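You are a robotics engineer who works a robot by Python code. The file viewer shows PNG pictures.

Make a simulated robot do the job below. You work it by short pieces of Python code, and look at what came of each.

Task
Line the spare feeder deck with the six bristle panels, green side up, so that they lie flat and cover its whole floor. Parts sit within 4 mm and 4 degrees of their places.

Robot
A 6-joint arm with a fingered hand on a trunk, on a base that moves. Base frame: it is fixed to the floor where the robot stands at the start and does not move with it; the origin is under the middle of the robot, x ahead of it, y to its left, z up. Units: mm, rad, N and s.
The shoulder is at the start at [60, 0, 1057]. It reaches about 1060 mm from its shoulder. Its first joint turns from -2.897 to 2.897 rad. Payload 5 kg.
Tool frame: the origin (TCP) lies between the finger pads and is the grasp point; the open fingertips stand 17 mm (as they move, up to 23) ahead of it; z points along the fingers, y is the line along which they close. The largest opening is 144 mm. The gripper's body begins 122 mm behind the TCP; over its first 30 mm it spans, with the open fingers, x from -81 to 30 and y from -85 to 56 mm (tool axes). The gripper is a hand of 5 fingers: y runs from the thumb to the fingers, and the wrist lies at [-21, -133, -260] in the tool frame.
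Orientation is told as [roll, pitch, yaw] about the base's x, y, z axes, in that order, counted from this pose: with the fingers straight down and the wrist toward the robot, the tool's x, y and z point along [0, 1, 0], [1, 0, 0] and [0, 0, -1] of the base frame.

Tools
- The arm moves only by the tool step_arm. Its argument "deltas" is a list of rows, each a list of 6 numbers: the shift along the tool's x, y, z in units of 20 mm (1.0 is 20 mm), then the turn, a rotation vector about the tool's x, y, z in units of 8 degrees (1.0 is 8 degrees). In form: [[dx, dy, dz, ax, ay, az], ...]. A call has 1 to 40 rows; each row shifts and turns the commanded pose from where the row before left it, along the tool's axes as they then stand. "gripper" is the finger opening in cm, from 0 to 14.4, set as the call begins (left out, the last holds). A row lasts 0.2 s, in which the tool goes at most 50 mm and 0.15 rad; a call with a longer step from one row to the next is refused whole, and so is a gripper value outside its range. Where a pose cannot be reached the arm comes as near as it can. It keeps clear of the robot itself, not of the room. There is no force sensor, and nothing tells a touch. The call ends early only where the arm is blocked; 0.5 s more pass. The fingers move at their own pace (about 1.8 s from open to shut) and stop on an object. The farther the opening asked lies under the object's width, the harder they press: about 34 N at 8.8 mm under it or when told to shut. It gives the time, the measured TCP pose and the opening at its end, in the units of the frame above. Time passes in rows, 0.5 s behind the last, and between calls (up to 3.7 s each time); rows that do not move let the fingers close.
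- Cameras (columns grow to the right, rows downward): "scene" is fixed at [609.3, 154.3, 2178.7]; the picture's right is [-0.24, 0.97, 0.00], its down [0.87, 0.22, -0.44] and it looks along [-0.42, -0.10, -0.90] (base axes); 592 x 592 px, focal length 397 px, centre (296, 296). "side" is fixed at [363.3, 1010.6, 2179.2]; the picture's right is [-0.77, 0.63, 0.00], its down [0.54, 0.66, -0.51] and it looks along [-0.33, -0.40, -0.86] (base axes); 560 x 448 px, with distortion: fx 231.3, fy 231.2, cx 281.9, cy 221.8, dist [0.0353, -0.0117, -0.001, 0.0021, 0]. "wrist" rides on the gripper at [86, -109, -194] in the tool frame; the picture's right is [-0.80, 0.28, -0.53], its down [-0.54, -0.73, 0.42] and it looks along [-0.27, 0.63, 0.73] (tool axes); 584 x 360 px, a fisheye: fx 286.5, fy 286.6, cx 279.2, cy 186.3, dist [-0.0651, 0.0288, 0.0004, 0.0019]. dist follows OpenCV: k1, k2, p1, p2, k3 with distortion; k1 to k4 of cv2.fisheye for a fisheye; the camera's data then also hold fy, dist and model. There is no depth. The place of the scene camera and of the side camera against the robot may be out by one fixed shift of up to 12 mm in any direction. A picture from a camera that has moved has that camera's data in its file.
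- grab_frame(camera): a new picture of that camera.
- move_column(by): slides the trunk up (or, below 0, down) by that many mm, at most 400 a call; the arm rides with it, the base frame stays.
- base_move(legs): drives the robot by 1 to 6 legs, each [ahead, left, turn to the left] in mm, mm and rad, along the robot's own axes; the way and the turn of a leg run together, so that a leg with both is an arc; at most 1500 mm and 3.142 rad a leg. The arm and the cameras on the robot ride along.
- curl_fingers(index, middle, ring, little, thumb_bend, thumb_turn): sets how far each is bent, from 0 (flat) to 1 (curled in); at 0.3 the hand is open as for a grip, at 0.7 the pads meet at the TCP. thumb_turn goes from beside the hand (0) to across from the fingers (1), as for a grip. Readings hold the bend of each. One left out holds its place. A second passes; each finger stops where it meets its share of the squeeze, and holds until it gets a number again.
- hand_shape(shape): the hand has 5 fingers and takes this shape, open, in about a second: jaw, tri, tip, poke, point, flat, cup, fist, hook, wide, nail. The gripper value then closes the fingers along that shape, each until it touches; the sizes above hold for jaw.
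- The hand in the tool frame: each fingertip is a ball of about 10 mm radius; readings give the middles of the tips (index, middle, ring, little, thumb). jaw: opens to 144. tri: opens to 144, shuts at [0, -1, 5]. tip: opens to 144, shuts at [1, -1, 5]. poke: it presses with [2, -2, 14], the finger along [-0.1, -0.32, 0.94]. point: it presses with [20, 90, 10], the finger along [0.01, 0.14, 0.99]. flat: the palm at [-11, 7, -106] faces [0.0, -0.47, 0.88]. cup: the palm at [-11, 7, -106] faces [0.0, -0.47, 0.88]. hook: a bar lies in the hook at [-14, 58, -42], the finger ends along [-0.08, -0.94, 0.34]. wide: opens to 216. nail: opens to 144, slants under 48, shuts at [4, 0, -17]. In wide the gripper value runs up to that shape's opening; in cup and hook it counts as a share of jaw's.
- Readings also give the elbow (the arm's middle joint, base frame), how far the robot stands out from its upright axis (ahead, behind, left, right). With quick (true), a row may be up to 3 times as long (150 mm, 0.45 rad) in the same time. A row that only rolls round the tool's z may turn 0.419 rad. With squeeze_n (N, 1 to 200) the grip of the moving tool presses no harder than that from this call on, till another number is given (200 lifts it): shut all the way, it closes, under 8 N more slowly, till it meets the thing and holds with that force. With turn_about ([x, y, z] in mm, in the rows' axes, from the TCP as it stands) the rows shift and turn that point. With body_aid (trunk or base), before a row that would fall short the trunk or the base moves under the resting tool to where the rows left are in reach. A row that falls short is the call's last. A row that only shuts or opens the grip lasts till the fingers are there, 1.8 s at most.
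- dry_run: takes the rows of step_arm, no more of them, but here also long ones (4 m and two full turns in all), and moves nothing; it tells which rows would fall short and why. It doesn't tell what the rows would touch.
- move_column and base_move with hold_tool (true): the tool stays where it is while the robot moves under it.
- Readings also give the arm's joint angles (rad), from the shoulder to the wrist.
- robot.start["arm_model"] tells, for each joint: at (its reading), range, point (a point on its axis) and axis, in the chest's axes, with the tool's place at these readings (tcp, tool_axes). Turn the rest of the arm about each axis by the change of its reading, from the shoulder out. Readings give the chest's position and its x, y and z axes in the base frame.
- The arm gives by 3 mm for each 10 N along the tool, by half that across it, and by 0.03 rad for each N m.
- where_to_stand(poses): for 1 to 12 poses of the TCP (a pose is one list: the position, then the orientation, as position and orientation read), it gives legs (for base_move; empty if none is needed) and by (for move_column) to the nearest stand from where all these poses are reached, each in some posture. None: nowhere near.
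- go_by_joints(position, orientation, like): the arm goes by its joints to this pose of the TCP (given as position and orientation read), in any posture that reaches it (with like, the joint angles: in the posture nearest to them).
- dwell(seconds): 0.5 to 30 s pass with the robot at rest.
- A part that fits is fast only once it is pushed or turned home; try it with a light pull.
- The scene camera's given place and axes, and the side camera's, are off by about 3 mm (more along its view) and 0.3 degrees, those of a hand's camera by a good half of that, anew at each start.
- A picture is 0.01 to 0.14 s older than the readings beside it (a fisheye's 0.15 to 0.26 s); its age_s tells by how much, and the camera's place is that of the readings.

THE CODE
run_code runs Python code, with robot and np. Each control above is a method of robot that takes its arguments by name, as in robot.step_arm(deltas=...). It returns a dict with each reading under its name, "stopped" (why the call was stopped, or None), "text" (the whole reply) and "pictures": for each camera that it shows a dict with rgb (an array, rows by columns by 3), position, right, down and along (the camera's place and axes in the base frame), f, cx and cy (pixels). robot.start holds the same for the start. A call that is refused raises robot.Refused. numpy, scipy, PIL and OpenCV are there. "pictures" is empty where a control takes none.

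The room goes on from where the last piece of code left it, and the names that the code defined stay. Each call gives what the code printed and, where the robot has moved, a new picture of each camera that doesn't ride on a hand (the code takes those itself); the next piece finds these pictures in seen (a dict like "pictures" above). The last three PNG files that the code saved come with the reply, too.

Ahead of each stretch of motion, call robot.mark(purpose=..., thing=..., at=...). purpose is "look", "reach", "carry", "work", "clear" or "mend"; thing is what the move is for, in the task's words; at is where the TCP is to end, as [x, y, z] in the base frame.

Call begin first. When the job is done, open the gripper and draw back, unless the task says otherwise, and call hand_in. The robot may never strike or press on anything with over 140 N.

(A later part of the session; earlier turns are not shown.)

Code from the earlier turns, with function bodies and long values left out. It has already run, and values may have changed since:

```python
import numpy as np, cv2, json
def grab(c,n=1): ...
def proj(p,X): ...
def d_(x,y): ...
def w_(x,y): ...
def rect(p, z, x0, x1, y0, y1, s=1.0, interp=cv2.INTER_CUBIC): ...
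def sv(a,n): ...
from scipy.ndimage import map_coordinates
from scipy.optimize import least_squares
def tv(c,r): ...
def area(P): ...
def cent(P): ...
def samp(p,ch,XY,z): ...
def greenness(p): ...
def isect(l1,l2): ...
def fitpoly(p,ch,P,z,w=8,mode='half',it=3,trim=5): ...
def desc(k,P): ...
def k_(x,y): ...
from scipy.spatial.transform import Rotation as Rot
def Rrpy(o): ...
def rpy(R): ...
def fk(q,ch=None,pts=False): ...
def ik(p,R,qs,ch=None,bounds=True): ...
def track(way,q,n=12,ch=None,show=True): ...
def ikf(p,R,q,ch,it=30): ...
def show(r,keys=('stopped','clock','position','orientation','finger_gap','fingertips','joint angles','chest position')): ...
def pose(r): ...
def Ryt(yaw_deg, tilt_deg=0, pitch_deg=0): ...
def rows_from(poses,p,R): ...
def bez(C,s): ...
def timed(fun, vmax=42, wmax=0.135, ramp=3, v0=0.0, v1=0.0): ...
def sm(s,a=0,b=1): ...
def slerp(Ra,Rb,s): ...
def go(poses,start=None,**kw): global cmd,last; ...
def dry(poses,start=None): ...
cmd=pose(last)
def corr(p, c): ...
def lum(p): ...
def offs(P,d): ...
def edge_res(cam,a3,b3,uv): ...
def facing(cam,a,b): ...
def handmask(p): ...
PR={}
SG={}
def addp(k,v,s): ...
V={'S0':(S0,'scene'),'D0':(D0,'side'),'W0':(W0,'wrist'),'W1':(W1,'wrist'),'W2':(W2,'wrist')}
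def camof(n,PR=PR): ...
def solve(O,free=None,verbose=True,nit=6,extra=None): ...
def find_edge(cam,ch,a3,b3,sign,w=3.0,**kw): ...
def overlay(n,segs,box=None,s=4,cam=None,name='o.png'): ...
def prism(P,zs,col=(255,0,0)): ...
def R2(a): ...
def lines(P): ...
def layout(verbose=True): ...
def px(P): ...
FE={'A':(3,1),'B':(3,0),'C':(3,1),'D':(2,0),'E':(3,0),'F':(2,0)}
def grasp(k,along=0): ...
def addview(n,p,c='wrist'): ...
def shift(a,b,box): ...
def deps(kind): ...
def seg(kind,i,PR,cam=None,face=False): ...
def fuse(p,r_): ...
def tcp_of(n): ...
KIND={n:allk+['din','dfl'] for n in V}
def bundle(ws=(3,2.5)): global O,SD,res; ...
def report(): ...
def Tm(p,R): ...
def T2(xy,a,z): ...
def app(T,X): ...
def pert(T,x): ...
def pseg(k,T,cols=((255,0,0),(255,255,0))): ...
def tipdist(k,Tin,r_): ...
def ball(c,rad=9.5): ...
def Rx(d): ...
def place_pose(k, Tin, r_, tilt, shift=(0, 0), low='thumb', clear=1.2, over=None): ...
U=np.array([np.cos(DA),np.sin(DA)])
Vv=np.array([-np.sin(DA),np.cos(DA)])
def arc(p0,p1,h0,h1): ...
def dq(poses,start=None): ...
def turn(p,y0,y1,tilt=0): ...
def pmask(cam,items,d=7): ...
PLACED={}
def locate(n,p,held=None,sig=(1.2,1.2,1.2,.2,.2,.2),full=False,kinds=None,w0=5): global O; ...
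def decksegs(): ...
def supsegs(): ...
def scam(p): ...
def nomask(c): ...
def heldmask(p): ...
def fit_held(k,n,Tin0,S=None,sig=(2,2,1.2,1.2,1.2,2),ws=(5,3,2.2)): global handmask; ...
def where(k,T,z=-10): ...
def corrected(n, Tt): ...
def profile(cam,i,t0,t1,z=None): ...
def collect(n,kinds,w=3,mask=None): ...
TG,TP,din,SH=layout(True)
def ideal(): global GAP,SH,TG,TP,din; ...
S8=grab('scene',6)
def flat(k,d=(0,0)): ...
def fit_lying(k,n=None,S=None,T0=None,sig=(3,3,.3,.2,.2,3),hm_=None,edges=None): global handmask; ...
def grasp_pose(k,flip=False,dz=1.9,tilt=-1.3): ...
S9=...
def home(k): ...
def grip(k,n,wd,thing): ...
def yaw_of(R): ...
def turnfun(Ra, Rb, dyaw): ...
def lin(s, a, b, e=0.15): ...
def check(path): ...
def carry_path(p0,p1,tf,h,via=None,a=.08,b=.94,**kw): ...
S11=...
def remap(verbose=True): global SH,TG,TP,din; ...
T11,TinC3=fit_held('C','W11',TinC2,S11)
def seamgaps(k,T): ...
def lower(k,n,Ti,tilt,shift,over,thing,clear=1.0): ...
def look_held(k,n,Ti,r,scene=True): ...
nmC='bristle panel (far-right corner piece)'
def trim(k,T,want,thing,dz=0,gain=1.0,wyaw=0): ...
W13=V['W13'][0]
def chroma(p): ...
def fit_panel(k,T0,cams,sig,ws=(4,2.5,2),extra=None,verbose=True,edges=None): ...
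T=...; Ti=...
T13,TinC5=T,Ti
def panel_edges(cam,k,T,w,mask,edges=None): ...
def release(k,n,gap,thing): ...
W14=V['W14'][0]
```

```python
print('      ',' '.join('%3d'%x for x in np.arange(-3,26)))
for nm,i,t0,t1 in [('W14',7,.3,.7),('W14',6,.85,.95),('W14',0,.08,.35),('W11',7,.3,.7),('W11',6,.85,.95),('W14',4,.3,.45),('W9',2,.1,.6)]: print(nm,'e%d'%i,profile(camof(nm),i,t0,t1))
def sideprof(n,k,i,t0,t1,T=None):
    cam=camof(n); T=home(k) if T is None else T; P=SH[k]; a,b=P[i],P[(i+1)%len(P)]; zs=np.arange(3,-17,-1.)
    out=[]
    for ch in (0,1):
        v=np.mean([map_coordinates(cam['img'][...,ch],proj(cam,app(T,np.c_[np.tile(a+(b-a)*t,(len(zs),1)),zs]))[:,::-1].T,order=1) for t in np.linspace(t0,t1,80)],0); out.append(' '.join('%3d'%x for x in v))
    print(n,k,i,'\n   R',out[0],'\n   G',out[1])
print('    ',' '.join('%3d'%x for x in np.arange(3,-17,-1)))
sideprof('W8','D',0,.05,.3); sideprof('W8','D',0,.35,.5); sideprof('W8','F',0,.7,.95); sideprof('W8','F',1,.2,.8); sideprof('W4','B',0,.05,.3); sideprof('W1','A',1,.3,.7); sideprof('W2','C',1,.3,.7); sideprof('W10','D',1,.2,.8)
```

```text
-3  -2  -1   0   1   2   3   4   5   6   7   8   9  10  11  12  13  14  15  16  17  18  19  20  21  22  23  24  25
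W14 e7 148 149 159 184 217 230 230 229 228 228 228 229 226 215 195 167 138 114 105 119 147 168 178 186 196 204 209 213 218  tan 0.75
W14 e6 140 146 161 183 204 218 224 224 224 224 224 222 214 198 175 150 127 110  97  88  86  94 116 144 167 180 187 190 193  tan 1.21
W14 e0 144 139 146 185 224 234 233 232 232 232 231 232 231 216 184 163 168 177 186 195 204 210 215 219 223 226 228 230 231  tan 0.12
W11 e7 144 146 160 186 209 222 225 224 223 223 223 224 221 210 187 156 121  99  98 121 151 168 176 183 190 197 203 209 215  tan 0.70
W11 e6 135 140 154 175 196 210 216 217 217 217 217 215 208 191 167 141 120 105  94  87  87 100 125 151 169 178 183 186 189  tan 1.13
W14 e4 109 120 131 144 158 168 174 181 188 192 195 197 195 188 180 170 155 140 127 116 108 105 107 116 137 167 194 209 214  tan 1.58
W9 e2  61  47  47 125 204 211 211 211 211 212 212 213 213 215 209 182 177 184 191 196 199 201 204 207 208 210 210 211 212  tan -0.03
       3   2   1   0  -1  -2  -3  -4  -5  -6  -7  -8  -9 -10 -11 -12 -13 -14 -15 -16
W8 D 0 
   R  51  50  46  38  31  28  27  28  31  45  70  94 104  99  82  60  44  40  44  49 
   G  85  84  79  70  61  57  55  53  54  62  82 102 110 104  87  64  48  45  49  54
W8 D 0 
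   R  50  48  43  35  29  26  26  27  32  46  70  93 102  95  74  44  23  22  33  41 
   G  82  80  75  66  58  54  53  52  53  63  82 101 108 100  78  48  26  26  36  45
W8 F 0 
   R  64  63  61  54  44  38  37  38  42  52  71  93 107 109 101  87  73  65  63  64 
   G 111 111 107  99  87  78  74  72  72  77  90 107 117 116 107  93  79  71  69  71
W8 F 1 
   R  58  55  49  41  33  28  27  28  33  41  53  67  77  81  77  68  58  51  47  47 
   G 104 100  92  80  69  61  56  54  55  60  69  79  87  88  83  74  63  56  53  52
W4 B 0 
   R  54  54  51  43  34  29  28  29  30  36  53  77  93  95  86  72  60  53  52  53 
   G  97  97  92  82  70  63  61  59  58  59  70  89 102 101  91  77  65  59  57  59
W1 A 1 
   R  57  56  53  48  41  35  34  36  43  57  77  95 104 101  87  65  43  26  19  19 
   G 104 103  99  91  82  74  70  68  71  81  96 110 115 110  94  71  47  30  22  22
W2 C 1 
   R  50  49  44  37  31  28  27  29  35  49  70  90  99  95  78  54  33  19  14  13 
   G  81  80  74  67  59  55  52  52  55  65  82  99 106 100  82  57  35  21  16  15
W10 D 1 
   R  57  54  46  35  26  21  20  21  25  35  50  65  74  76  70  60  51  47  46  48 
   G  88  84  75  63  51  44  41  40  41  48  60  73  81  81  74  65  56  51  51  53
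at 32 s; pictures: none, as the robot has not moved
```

```python
TH=12.; addp('hr',7.8,.05); addp('rw',10.7,.05)
def ZF(): return PR['zr'][0]-PR['hr'][0]
def flat(k,d=(0,0)): return T2(TG[k][0]+np.array(d),TG[k][1],ZF()+TH)
def under(k,T): return app(T,np.c_[SH[k],np.full(len(SH[k]),-TH)])
def pseg(k,T,cols=((255,0,0),(255,255,0))):
    P=SH[k]; return [(app(T,np.r_[P[i],z]),app(T,np.r_[P[(i+1)%len(P)],z]),c) for z,c in zip((0,-TH),cols) for i in range(len(P))]
def offset(k,T):
    d=app(T,[0,0,-TH])[:2]-TG[k][0]; a=(np.arctan2(T[1,0],T[0,0])-TG[k][1]+np.pi)%(2*np.pi)-np.pi; return d,a
def where(k,T):
    d,a=offset(k,T); B=under(k,T); n,cc=lines(din)
    print(k,'off place: across(+far) %.1f along(+left) %.1f yaw %.2f'%(d@U,d@Vv,np.degrees(a)),'underside z',(B[:,2]-ZF()).round(1),'corner gaps to rim',(cc-B[:,:2]@n.T).min(1).round(1))
def seamgaps(k,T):
    B=under(k,T)[:,:2]; out={}
    for k2,T2_ in PLACED.items():
        if k2==k: continue
        Q=app(T2_,np.c_[SH[k2],np.zeros(len(SH[k2]))])[:,:2]
        n,c=lines(Q); g1=(B@n.T-c).min(0).max(); n,c=lines(B); g2=(Q@n.T-c).min(0).max(); g=max(g1,g2)
        if g<12: out[k2]=round(float(g),1)
    print('   least gaps to neighbours',out)
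def place_pose(k,Tin,r_,tilt,shift=(0,0),clear=1.5,over=None,dyaw=0):
    zf=ZF(); Tp=T2(TG[k][0]+np.array(shift),TG[k][1]+np.radians(dyaw),zf+20); Tt=Tp@np.linalg.inv(Tin)
    ax=Tt[:3,0].copy(); ax[2]=0; ax/=np.linalg.norm(ax); Tp[:3,:3]=Rot.from_rotvec(ax*np.radians(tilt)).as_matrix()@Tp[:3,:3]
    Tp[:2,3]+=Tp[:2,3]-app(Tp,[0,0,-TH])[:2]
    Tt=Tp@np.linalg.inv(Tin); tips=app(Tt,[r_['fingertips'][i] for i in (0,1,4)])
    cl=tips[:,2]-np.array([9.8,9.8,11.3])-np.array(over)-zf; dz=clear-cl.min(); Tt[2,3]+=dz; Tp[2,3]+=dz
    print('tip clearances',(cl+dz).round(1),'underside above floor',(under(k,Tp)[:,2]-zf).round(1),'tcp',Tt[:3,3].round(1),np.degrees(rpy(Tt[:3,:3])).round(1))
    return Tt,Tp
def trim(k,T,want,thing,dz=0,gain=1.0,wyaw=0):
    d,a=offset(k,T); mv=(want-d)*gain; a-=np.radians(wyaw)
    p0,Ra=cmd; p1=p0+np.r_[mv,dz]; Rb=Rot.from_rotvec([0,0,-a*gain]).as_matrix()@Ra; print('trim',mv.round(1),np.degrees(-a).round(2))
    robot.mark(purpose='carry',thing=thing,at=p1.round(1).tolist()); return go([(p1,Rb)]*4)
remap(False)
PLACED['A']=fit_lying('A','W8',S9,T0=flat('A')); PLACED['C']=fit_lying('C','W14',W14['S'],T0=flat('C')); seamgaps('C',PLACED['C'])
robot.mark(purpose='clear',thing=nmC,at=(cmd[0]+[0,0,50]).round(1).tolist())
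r=robot.move_column(by=50); last=r; cmd=(cmd[0]+[0,0,50],cmd[1]); show(r); print('err',pose(r)[0]-cmd[0])
W15=fuse(grab('wrist',8),r); S15=grab('scene',6)
locate('W15',W15,sig=(1.5,1.5,2.5,.2,.2,.2))
fit_lying('C','W15',None,sig=(3,3,3,3,3,3))
overlay('W15',decksegs()+sum([pseg(j,T,((255,0,0),)) for j,T in PLACED.items()],[]),(100,90,440,360),3.5)
FE['B']=(0,3)
p1,Rb,yaw,wd=grasp_pose('B'); p0,Ra=cmd; print(p1,yaw,wd)
C_=[p0,p0+[-10,-80,0],p1+[-10,90,50],p1+[0,0,50],p1+[0,0,30],p1]
path=timed(lambda s:(bez(C_,s),slerp(Ra,Rb,sm(s,.05,.8))),vmax=42,ramp=3.5); path+=[path[-1]]*2
check(path)
```

```text
D0 323 0.06; S0 598 0.05; W0 314 0.08; W1 145 0.07; W10 185 0.07; W11 176 0.07; W12 179 0.06; W13 172 0.06; W14 175 0.05; W2 353 0.08; W3 247 0.07; W4 173 0.06; W5 258 0.05; W6 290 0.07; W7 286 0.06; W8 294 0.06; W9 282 0.05; 
gaps [2.61 1.95] rms 0.15
fit A d [-0.03  1.2  -0.21 -0.03 -0.01  0.75] sd [0.19 0.15 0.24 0.19 0.19 0.21]
   [('w', 0, 8, 0.15, 0.1), ('w', 1, 40, 0.9, 0.58), ('w', 3, 25, -0.03, 0.1), ('w', 4, 29, -0.01, 0.09), ('s', 0, 4, -0.25, 0.02), ('s', 1, 19, -0.15, 0.06), ('s', 2, 9, -0.09, 0.04), ('s', 3, 16, -0.15, 0.06), ('s', 4, 8, -0.12, 0.13)]
A off place: across(+far) -0.2 along(+left) 1.2 yaw 0.75 underside z [-0.2 -0.3 -0.2 -0.2 -0.2] corner gaps to rim [ 1.6  1.8 64.8  1.8  1.9]
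fit C d [ 0.5  -0.32  0.13 -0.07  0.05  0.46] sd [0.17 0.09 0.27 0.19 0.19 0.14]
   [('w', 0, 16, -0.38, 0.1), ('w', 1, 39, -0.24, 0.12), ('w', 3, 59, -0.02, 0.27), ('w', 4, 26, 0.01, 0.11), ('s', 0, 4, 0.13, 0.12), ('s', 1, 4, -0.1, 0.15), ('s', 3, 5, -0.22, 0.05), ('s', 4, 6, 0.15, 0.12)]
C off place: across(+far) -0.5 along(+left) 0.3 yaw 0.46 underside z [ 0.   0.1  0.3  0.2 -0. ] corner gaps to rim [ 2.7  2.5  3.9 66.8  2.6]
   least gaps to neighbours {'A': 3.2}
stopped None
clock 33.1
position [491.1, 15.9, 931.1]
orientation [0.0, 0.092, 3.001]
finger_gap 74.5
fingertips [[13.2, 47.0, 5.8], [-11.1, 47.1, 6.2], [-34.6, -9.9, -77.9], [-50.3, -10.5, -87.9], [0.2, -49.2, 4.4]]
joint angles [-0.038, 0.288, 0.0, 1.578, -0.74, 2.297, 2.48]
chest position [0.6, -0.1, 956.8]
err [-0.60372162  1.27931428 -1.02661966]
W15 [('PB', 0, 17, 0.01), ('PB', 4, 12, 0.22), ('dout', 0, 50, 0.0), ('dout', 1, 19, 0.04), ('dout', 2, 43, 0.02), ('dout', 6, 21, -0.01), ('dout', 7, 27, 0.02)]
  tcp implied [490.8  16.1 932. ] minus read [-0.1  0.6  0.5] minus cmd [-0.9  1.5 -0.1] rot [0.08 0.03 0.07] sd [0.65 0.8  0.37 0.13 0.11 0.09]
fit C d [ 0.47 -0.28 -0.23  0.18  0.99  0.33] sd [0.63 0.16 2.24 0.96 1.74 0.38]
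   [('w', 0, 13, -0.08, 0.06), ('w', 1, 37, 0.07, 0.14), ('w', 3, 65, -0.01, 0.11), ('w', 4, 22, 0.01, 0.07)]
C off place: across(+far) -0.8 along(+left) 0.5 yaw 0.80 underside z [ 0.2  0.5  0.5 -0.6 -0.8] corner gaps to rim [ 2.7  2.3  4.7 67.7  2.6]
[ 486.66385669 -331.32929054  885.08595181] 177.62592276543683 55.411403951566776
rows 14 wall dist wrist 134 cam 152
[(490, 6, 932, 172), (488, -13, 932, 172), (486, -45, 932, 172), (484, -87, 932, 172), (483, -128, 932, 173), (482, -170, 932, 173), (482, -212, 931, 174), (482, -253, 929, 175), (484, -294, 924, 176), (486, -323, 911, 177), (486, -331, 893, 177), (486, -331, 885, 177), (486, -331, 885, 177), (486, -331, 885, 177)]
every row is in reach
at 33 s; pictures: scene, side, o.png
```

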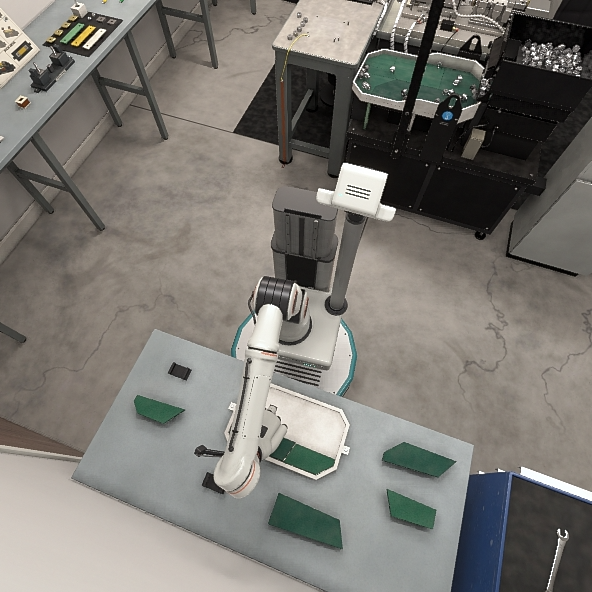

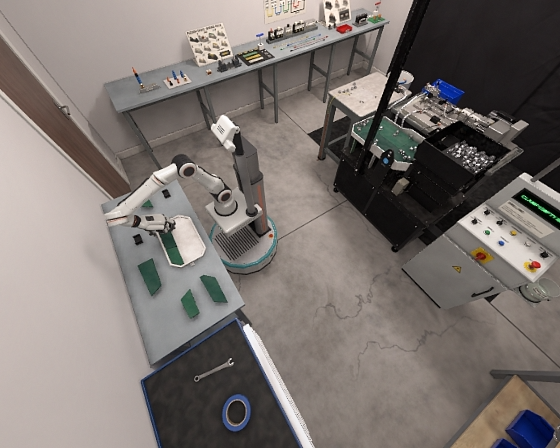

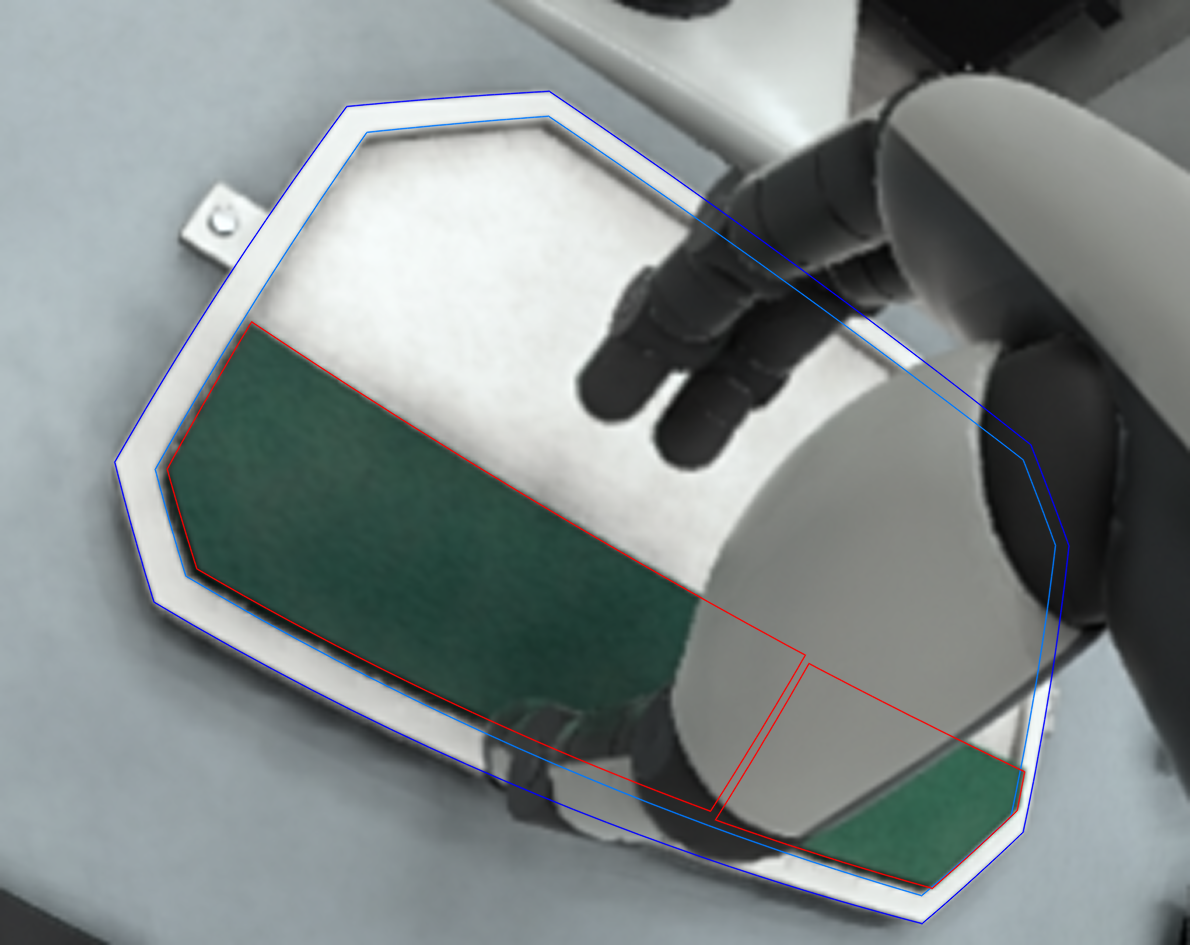

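```python
pathB=path
seq=[(p1+[0,0,45],Rb),(p1,Rb),(p1+[0,0,45],Rb)]+[(np.array([x,y,930.]),Ryt(a,t)) for x,y,a,t in [(480,-230,-150,0),(475,-130,-120,0),(470,-40,-90,0),(460,50,-60,2),(440,130,-30,4),(400,185,-5,5)]]
for x in (385,378,370,362,354):
    print(x,dq(seq+[(np.array([x,188,905.]),Ryt(-2.4,4.5)),(np.array([x,188,881.]),Ryt(-2.4,4.5))])[:150])
```

```text
385 every row is in reach
378 every row is in reach
370 every row is in reach
362 every row is in reach
354 every row is in reach
at 33 s; pictures: scene, side
```

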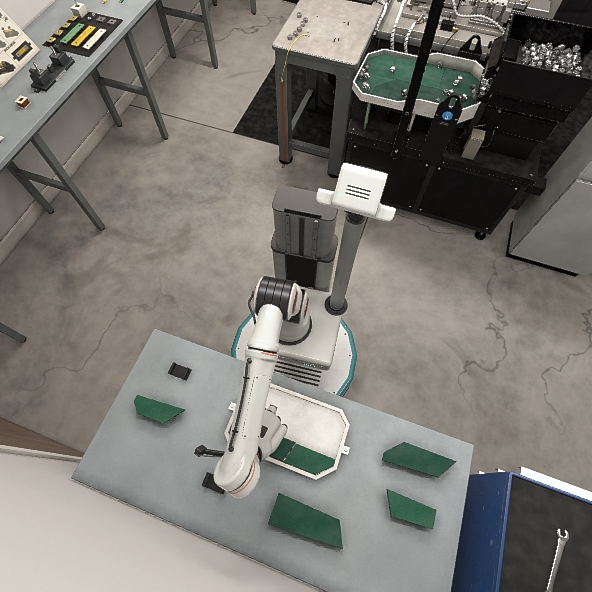

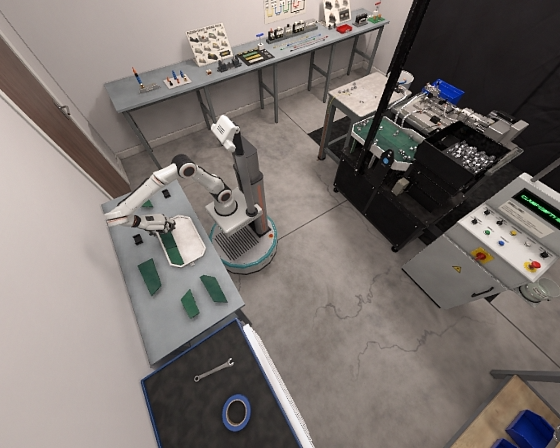

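```python
nmB='bristle panel (near-left corner piece)'
robot.mark(purpose='reach',thing=nmB,at=p1.round(1).tolist())
r=go(pathB,gripper=8.2)
W16=fuse(grab('wrist',8),r); S16=grab('scene',6)
locate('W16',W16,sig=(1.2,1.2,1.2,.15,.15,.15))
overlay('W16',supsegs()+decksegs(),(0,0,584,360),2.4)
print('panel top in tool z',(np.linalg.inv(Tm(*tcp_of('W16')))@home('B'))[:3,3].round(1))
for k in 'AC': PLACED[k]=fit_lying(k,None,S16,T0=flat(k))
overlay(None,decksegs()+sum([pseg(j,T,((255,0,0),)) for j,T in PLACED.items()],[]),(218,372,358,486),9,cam=scam(S16),name='o2.png')
```

```text
rows 14 stopped None t 36.8 pos [ 486.  -330.   885.9] err [-0.7  1.3  0.8] rot err deg [-0.06 -0.04 -0.24]
  gap 81.7 tips [[12.5, 51.4, 6.0], [-12.0, 51.2, 5.7], [0.0, -52.4, 4.6]] q [0.508, 0.637, 0.0, 1.211, -1.229, 2.431, 1.74] chest [1.5, -0.3, 957.1]
W16 [('PB', 0, 47, 0.04), ('PB', 1, 9, -0.02), ('PB', 2, 7, 1.31)]
  tcp implied [ 486.5 -329.9  885.4] minus read [ 1.  1. -1.] minus cmd [-0.2  1.4  0.3] rot [ 0.04 -0.08 -0.02] sd [0.62 0.55 1.15 0.13 0.13 0.12]
panel top in tool z [1.4 0.4 2.2]
fit A d [ 0.97  1.5  -0.05 -0.01  0.    1.91] sd [0.34 0.33 0.3  0.2  0.2  0.48]
   [('s', 0, 4, -0.3, 0.03), ('s', 1, 19, -0.04, 0.18), ('s', 2, 9, -0.23, 0.11), ('s', 3, 16, -0.45, 0.18), ('s', 4, 8, -0.26, 0.17)]
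A off place: across(+far) 0.8 along(+left) 1.6 yaw 1.91 underside z [-0.1 -0.1 -0.  -0.  -0.1] corner gaps to rim [ 1.4  2.  62.7 -0.5  1. ]
fit C d [-0.22 -1.16 -0.01 -0.   -0.    0.21] sd [0.32 0.35 0.3  0.2  0.2  0.31]
   [('s', 0, 8, -0.11, 0.03), ('s', 1, 25, -0.3, 0.09), ('s', 3, 31, -0.13, 0.13), ('s', 4, 6, 0.09, 0.05)]
C off place: across(+far) 0.1 along(+left) 1.2 yaw 0.21 underside z [-0. -0. -0. -0. -0.] corner gaps to rim [ 3.2  2.2  2.8 65.7  3.7]
at 37 s; pictures: scene, side, o.png, o2.png
```

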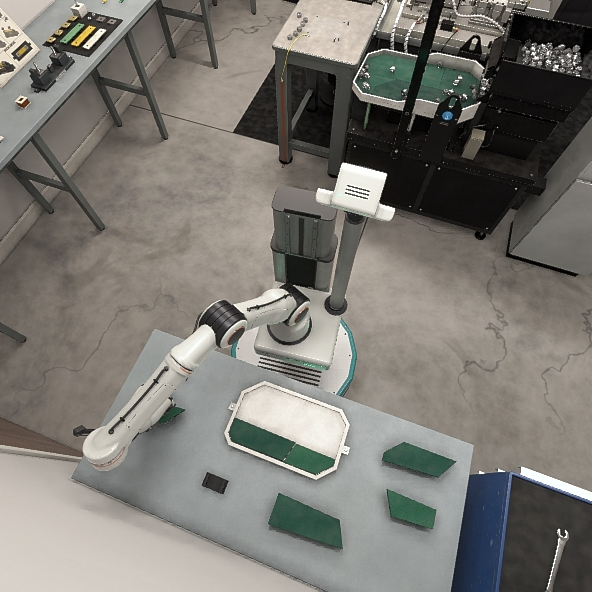

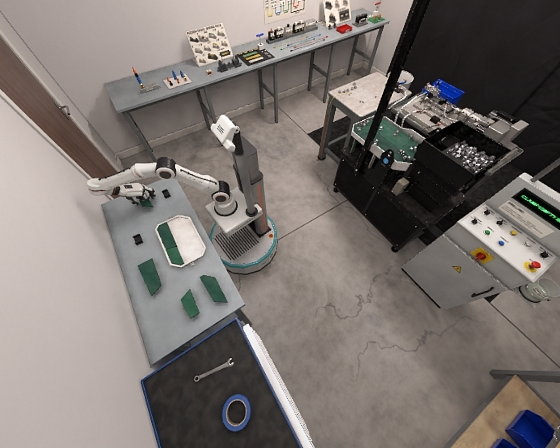

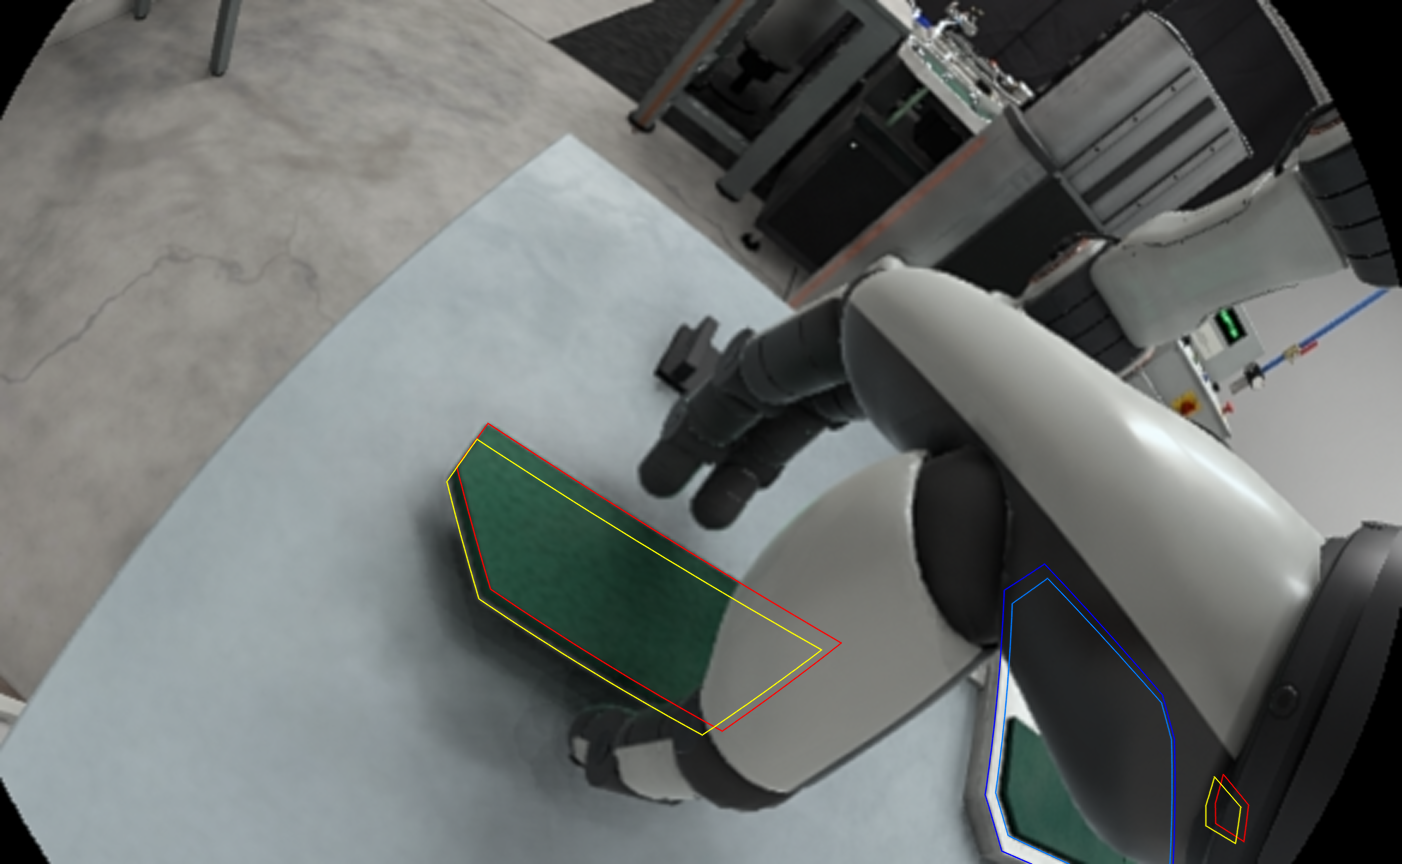

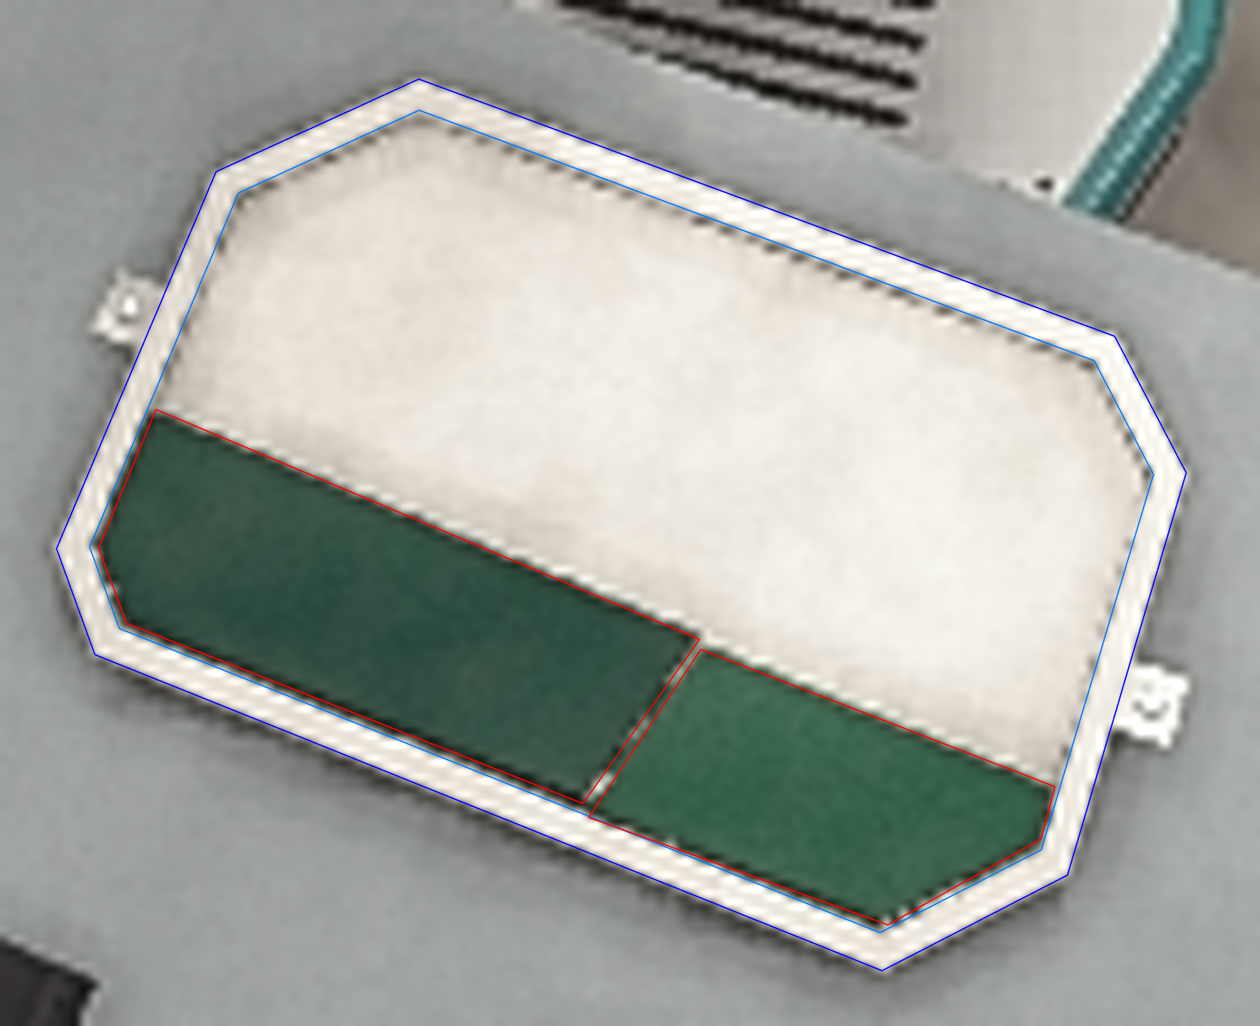

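```python
box=(280,436,342,482)
def crop(p,s=11): return cv2.resize(p['img'][box[1]:box[3],box[0]:box[2]],None,fx=s,fy=s,interpolation=cv2.INTER_NEAREST)
sv(np.vstack([np.hstack([crop(S9),crop(S16)]),np.hstack([crop(S15),128+3*(crop(S16)-crop(S9))])]),'cmp.png')
for S in (S9,W14['S'],S15,S16): fit_lying('A',None,S,T0=flat('A'))
TB,TinB=grip('B','W17',wd,nmB)
```

```text
fit A d [ 0.41  0.84 -0.03 -0.01  0.    1.  ] sd [0.32 0.29 0.3  0.2  0.2  0.43]
   [('s', 0, 4, -0.13, 0.01), ('s', 1, 19, -0.01, 0.09), ('s', 2, 9, -0.1, 0.05), ('s', 3, 16, -0.31, 0.09), ('s', 4, 8, -0.1, 0.14)]
A off place: across(+far) 0.3 along(+left) 0.9 yaw 1.00 underside z [-0. -0. -0. -0. -0.] corner gaps to rim [ 1.9  2.2 64.1  1.1  1.8]
fit A d [ 0.95  1.63 -0.05 -0.01  0.    1.86] sd [0.34 0.32 0.3  0.2  0.2  0.48]
   [('s', 0, 4, -0.28, 0.03), ('s', 1, 19, -0.06, 0.18), ('s', 2, 9, -0.23, 0.09), ('s', 3, 16, -0.44, 0.17), ('s', 4, 8, -0.3, 0.16)]
A off place: across(+far) 0.8 along(+left) 1.7 yaw 1.86 underside z [-0.1 -0.1 -0.  -0.  -0.1] corner gaps to rim [ 1.2  1.8 62.8 -0.4  0.9]
fit A d [ 0.98  1.6  -0.05 -0.02  0.    1.81] sd [0.34 0.33 0.3  0.2  0.2  0.48]
   [('s', 0, 4, -0.31, 0.02), ('s', 1, 19, -0.06, 0.19), ('s', 2, 9, -0.21, 0.1), ('s', 3, 16, -0.45, 0.15), ('s', 4, 8, -0.28, 0.18)]
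A off place: across(+far) 0.8 along(+left) 1.7 yaw 1.81 underside z [-0.1 -0.1 -0.  -0.  -0.1] corner gaps to rim [ 1.3  1.8 62.8 -0.4  0.9]
fit A d [ 0.97  1.5  -0.05 -0.01  0.    1.91] sd [0.34 0.33 0.3  0.2  0.2  0.48]
   [('s', 0, 4, -0.3, 0.03), ('s', 1, 19, -0.04, 0.18), ('s', 2, 9, -0.23, 0.11), ('s', 3, 16, -0.45, 0.18), ('s', 4, 8, -0.26, 0.17)]
A off place: across(+far) 0.8 along(+left) 1.6 yaw 1.91 underside z [-0.1 -0.1 -0.  -0.  -0.1] corner gaps to rim [ 1.4  2.  62.7 -0.5  1. ]
rows 3 stopped None t 38.6 pos [ 486.  -330.   885.7] err [-0.7  1.3  0.6] rot err deg [-0.06 -0.04 -0.24]
  gap 50.9 tips [[11.9, 33.5, 6.3], [-11.5, 35.1, 5.2], [-0.3, -38.6, 4.0]] q [0.508, 0.637, 0.0, 1.211, -1.229, 2.431, 1.74] chest [1.5, -0.3, 957.1]
Traceback (most recent call last):
  File "code45", line 6, in <module>
    TB,TinB=grip('B','W17',wd,nmB)
            ~~~~^^^^^^^^^^^^^^^^^^
  File "code32", line 8, in grip
    locate(n,Wn,(k,Ti0),sig=(.8,.8,.8,.12,.12,.12))
    ~~~~~~^^^^^^^^^^^^^^^^^^^^^^^^^^^^^^^^^^^^^^^^^
  File "code24", line 17, in locate
    On=collect(n,[k for k in KIND[n] if w<4 or k not in('din','dfl')],w); SDn,rs=solve(On,free=['v'+n],verbose=False)
                                                                                 ~~~~~^^^^^^^^^^^^^^^^^^^^^^^^^^^^^^^
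  File "code12", line 18, in solve
    J=np.zeros((off[-1],ix[-1]))
TypeError: 'numpy.float64' object cannot be interpreted as an integer
at 39 s; pictures: scene, side, cmp.png
```

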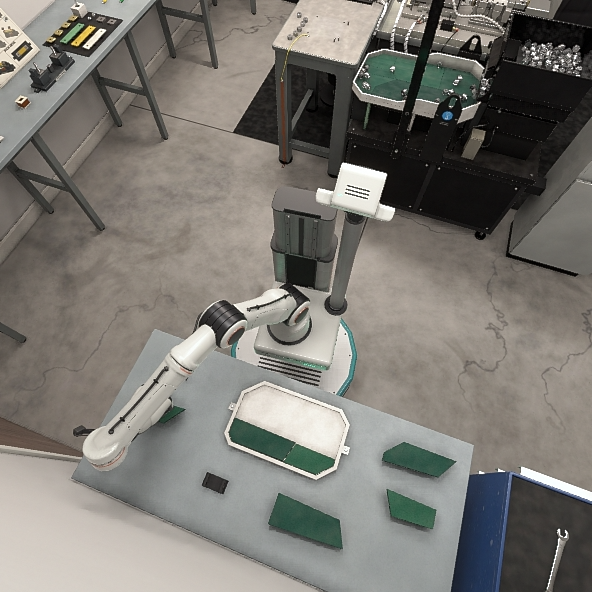

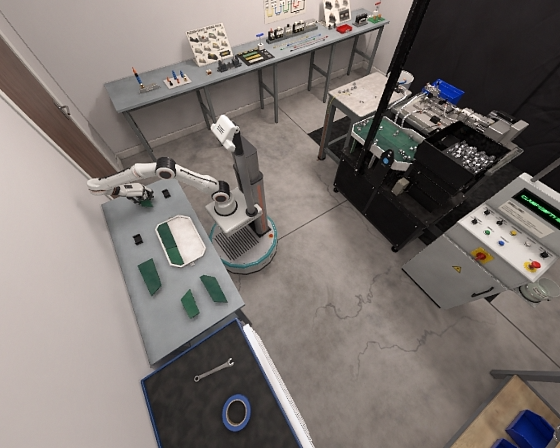

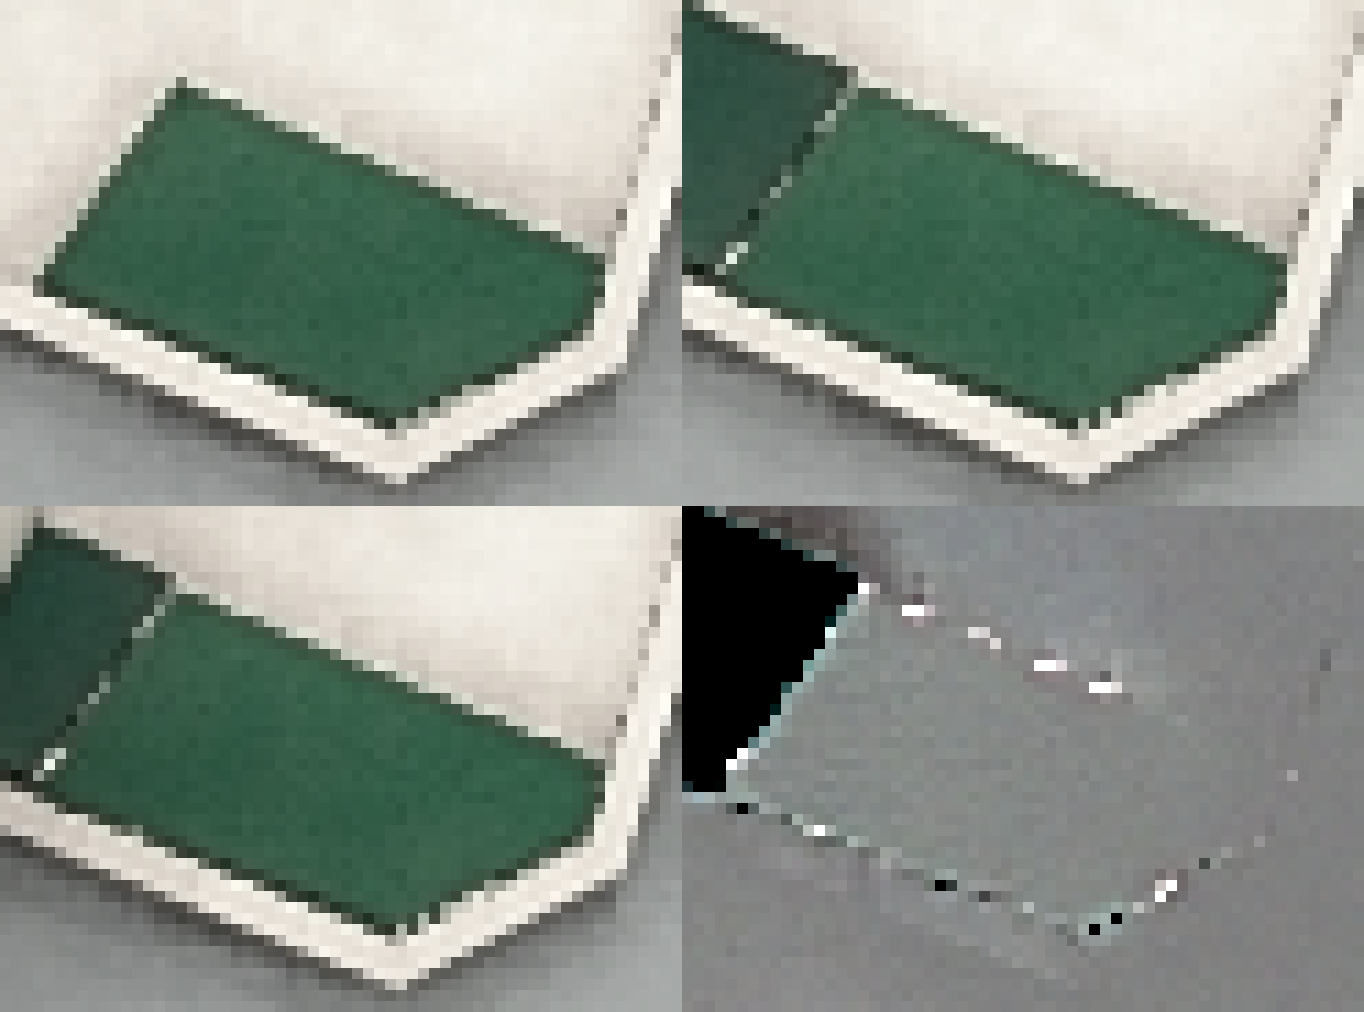

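```python
_solve=solve
def solve(O,free=None,**kw):
    if not O: return {k:SG[k][1] for k in free},[]
    return _solve(O,free,**kw)
# same arm pose as W16: take over its camera
c16=camof('W16'); W17=V['W17'][0]
for key in ('position','right','down','along','tcp'): W17[key]=V['W16'][0][key]
PR['vW17']=PR['vW16'].copy(); del KIND['W17']
TB,TinB=fit_held('B','W17',np.linalg.inv(Tm(*tcp_of('W17')))@home('B'),None,sig=(3,3,.7,.7,.7,2))
overlay('W17',pseg('B',TB),(110,130,340,345),5)
PLACED['A']=T2(TG['A'][0]+0.5*U+1.4*Vv,TG['A'][1]+np.radians(1.5),ZF()+TH); PLACED['C']=T2(TG['C'][0]-0.3*U+0.6*Vv,TG['C'][1]+np.radians(0.45),ZF()+TH)
Tt,Tp=place_pose('B',TinB,last,6.2,-0.9*U+0.7*Vv,over=(0,0,7.8),clear=1.5)
p0,Ra=cmd; p1=Tt[:3,3]+[0,0,14]; Rb=Tt[:3,:3]; tf=turnfun(Ra,Rb,180)
path=carry_path(p0,p1,tf,928,via=[(470,-50),(440,170)]); path+=[path[-1]]*2
okB=check(path)
```

```text
fit B d [ 0.52 -0.24  0.75 -0.16  1.43  0.38] sd [0.47 0.12 0.66 0.61 0.58 0.45]
   [('w', 0, 48, 0.1, 0.28), ('w', 1, 9, -0.03, 0.06), ('w', 2, 20, 0.8, 0.91), ('w', 3, 21, 0.9, 0.15)]
  in hand [ 1.7 -0.1  1.4] [-1.42  0.23 -0.38] [(8.72, -5.05), (10.05, -3.86), (7.97, -2.45)]
tip clearances [1.5 2.5 2.6] underside above floor [ 5.2  5.4  7.7 11.  11.6] tcp [379.6 186.5 882.5] [-0.2  6.4 -3.1]
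rows 28 wall dist wrist 134 cam 148
[(486, -331, 894, 177), (486, -327, 915, 177), (484, -298, 927, -176), (482, -268, 928, -168), (480, -239, 928, -159), (477, -206, 928, -151), (474, -169, 928, -143), (471, -133, 928, -135), (467, -99, 928, -127), (463, -66, 928, -118), (459, -35, 928, -110), (455, -5, 928, -102), (450, 22, 928, -94), (445, 48, 928, -86), (439, 72, 928, -78), (434, 94, 928, -69), (428, 114, 928, -61), (421, 132, 928, -53), (415, 147, 928, -45), (408, 160, 928, -37), (401, 170, 928, -29), (394, 177, 928, -20), (389, 182, 927, -12), (383, 185, 923, -5), (379, 186, 905, -3), (379, 186, 896, -3), (379, 186, 896, -3), (379, 186, 896, -3)]
every row is in reach
at 39 s; pictures: scene, side, o.png
```

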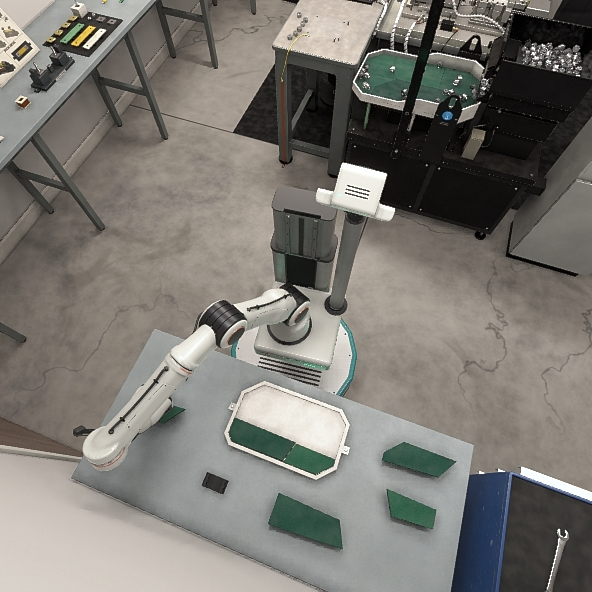

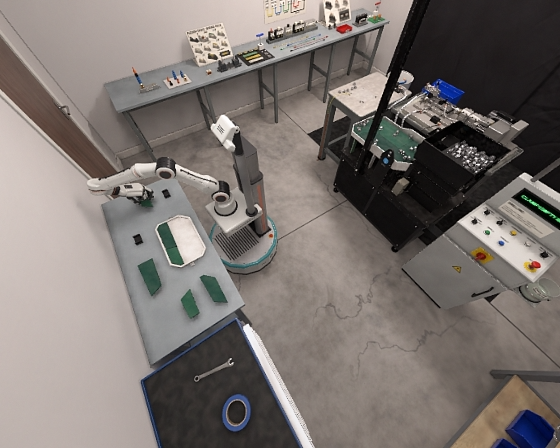

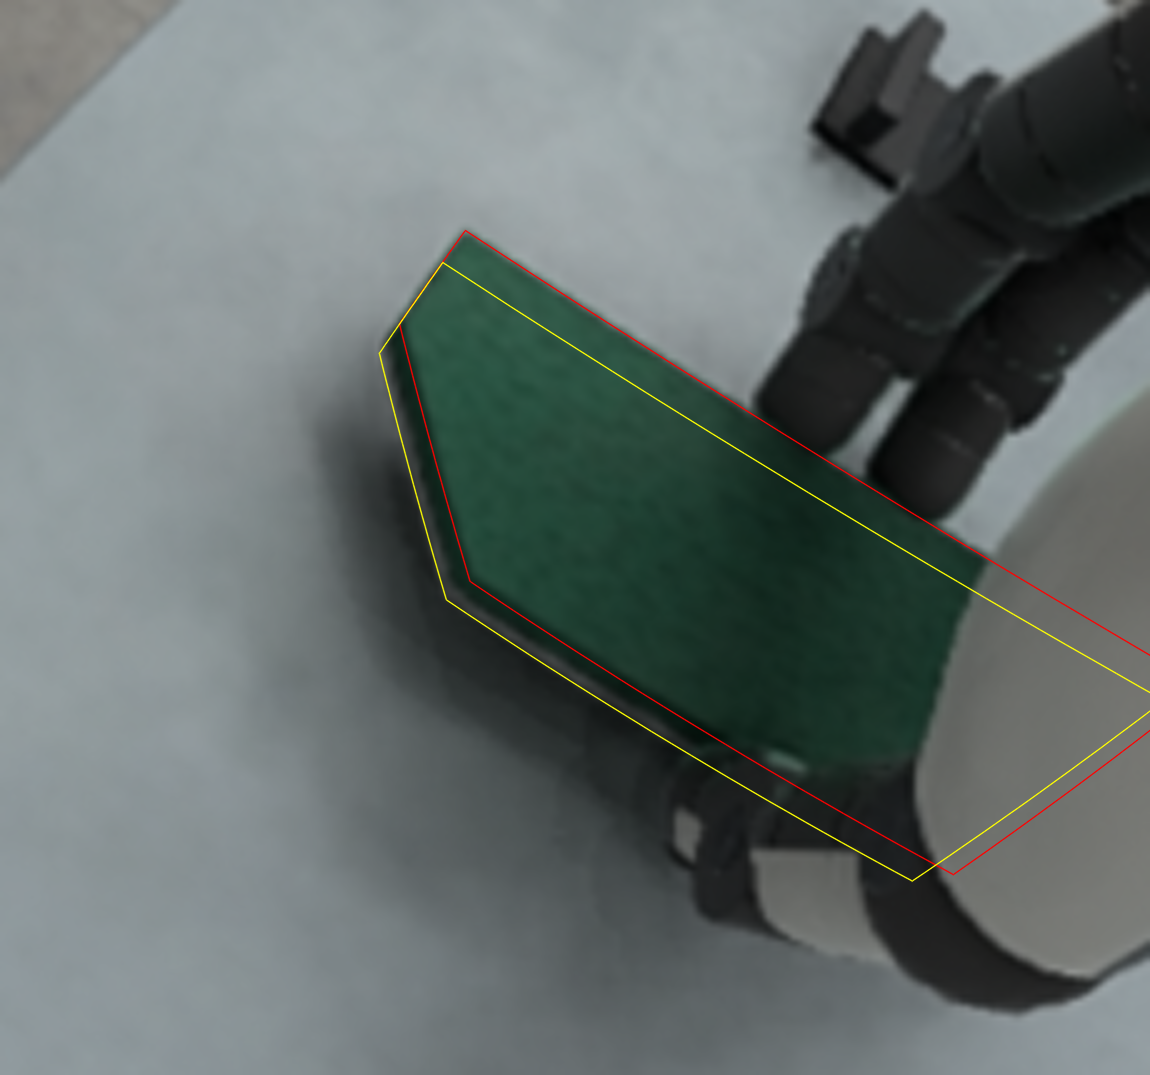

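```python
def panel_edges(cam,k,T,w,mask,edges=None):
    P=SH[k]; out=[]; Gc=greenness(cam); Gl=cam['img'][...,1]; cl=app(np.linalg.inv(T),cam['position']); wr=cam.get('model')=='fisheye'
    for i in range(len(P)):
        if edges is not None and i not in edges: continue
        a,b=P[i],P[(i+1)%len(P)]; e=b-a; f=np.array([e[1],-e[0]])@(cl[:2]-a)>0
        z=((-3.0 if wr else -PR['tg'][0]) if f else 0); wt=.4 if f else 1; ch=Gc; mc=5 if wr else 7
        if f and wr:
            m3=app(T,np.r_[(a+b)/2,-7])
            if (m3-cam['position'])@cam['along']<20: continue
            if abs(edge_res(cam,app(T,np.r_[a,0]),app(T,np.r_[b,0]),proj(cam,m3))[0])>2.2: z=0.3; ch=Gl; wt=.6; mc=8
        a,b=np.r_[a,z],np.r_[b,z]; uv=find_edge(cam,ch,app(T,a),app(T,b),1,w,minc=mc,mask=mask)
        if len(uv)>=3: out.append((cam,i,a,b,uv,wt))
    return out
TB,TinB=fit_held('B','W17',np.linalg.inv(Tm(*tcp_of('W17')))@home('B'),None,sig=(3,3,.7,.7,.7,2))
for n in ('W14','W15'): fit_lying('C',n,None,T0=flat('C'),sig=(3,3,3,3,3,3))
robot.mark(purpose='carry',thing=nmB,at=Tt[:3,3].round(1).tolist())
r=go(path)
T18,TinB2=look_held('B','W18',TinB,r,scene=False)
overlay('W18',decksegs()+pseg('B',T18)+sum([pseg(j,T,((255,0,0),)) for j,T in PLACED.items()],[]),(0,0,400,360),3.3)
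overlay(None,decksegs()+pseg('B',T18),(258,372,378,486),9,cam=scam(V['W18'][0]['S']),name='o2.png')
```

```text
fit B d [-0.43 -0.16  0.06 -0.01  0.17  0.22] sd [0.39 0.11 0.63 0.49 0.38 0.38]
   [('w', 0, 48, -0.01, 0.27), ('w', 1, 9, -0.02, 0.06), ('w', 2, 24, -0.05, 0.21), ('w', 3, 23, 0.01, 0.12)]
  in hand [1.6 0.8 2.1] [-0.17  0.02 -0.22] [(7.85, -3.58), (9.22, -2.44), (8.84, -2.59)]
fit C d [ 0.68 -0.4   0.86 -0.2   1.2   0.64] sd [0.71 0.15 2.11 0.72 1.59 0.33]
   [('w', 0, 16, -0.23, 0.09), ('w', 1, 38, 0.11, 0.14), ('w', 3, 59, -0.02, 0.15), ('w', 4, 26, 0.03, 0.1)]
C off place: across(+far) -0.5 along(+left) 0.4 yaw 0.63 underside z [ 0.6  1.1  2.1  0.9 -0.4] corner gaps to rim [ 2.6  2.2  4.1 67.   2.6]
fit C d [ 0.97 -0.6  -0.12  0.08  1.01  0.79] sd [0.62 0.17 2.24 0.96 1.74 0.38]
   [('w', 0, 13, -0.08, 0.06), ('w', 1, 37, 0.07, 0.14), ('w', 3, 65, -0.01, 0.11), ('w', 4, 22, 0.01, 0.07)]
C off place: across(+far) -0.8 along(+left) 0.5 yaw 0.79 underside z [ 0.1  0.4  0.5 -0.6 -0.8] corner gaps to rim [ 2.7  2.3  4.7 67.7  2.6]
rows 28 stopped None t 45.0 pos [380.8 186.8 895.7] err [ 1.2  0.3 -0.8] rot err deg [-0.22  0.15 -0.16]
  gap 50.9 tips [[13.8, 34.2, 5.2], [-13.1, 35.1, 5.4], [-0.3, -38.6, 4.0]] q [-0.674, -0.443, 0.0, 2.416, -0.742, 0.96, 0.747] chest [-0.4, 1.2, 956.8]
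W18 [('PD', 0, 12, -0.1), ('PD', 1, 7, -0.02), ('PD', 2, 64, -0.1), ('PD', 3, 10, -0.13), ('PE', 0, 19, 0.32), ('PE', 1, 12, 0.2), ('PE', 2, 9, 0.06), ('PE', 3, 52, 0.08), ('PF', 0, 17, -0.05), ('PF', 1, 12, -0.04), ('dout', 2, 4, -0.02), ('dout', 3, 23, 0.11), ('dout', 4, 59, 0.02), ('dout', 5, 29, -0.14), ('dout', 6, 5, 0.13)]
  tcp implied [378.9 187.2 896.6] minus read [-1.3  0.2  0.1] minus cmd [-0.6  0.7  0.1] rot [ 0.01 -0.03 -0.06] sd [0.32 0.37 0.29 0.07 0.05 0.04]
fit B d [ 0.89 -0.26  0.41 -0.44  1.22 -0.09] sd [0.58 0.13 1.01 0.63 0.54 0.45]
   [('w', 0, 49, 0.0, 0.17), ('w', 1, 9, 0.01, 0.02), ('w', 2, 25, -0.05, 0.29), ('w', 3, 22, 0.09, 0.21)]
  in hand [ 1.8 -0.1  1.7] [-1.2   0.49  0.1 ] [(9.36, -3.69), (10.06, -3.66), (7.98, -2.17)]
B off place: across(+far) -1.6 along(+left) 1.5 yaw -0.50 underside z [18.8 19.4 21.7 24.9 25.4] corner gaps to rim [61.6  1.3  0.9  0.6  0.8]
   least gaps to neighbours {}
at 45 s; pictures: scene, side, o.png, o2.png
```

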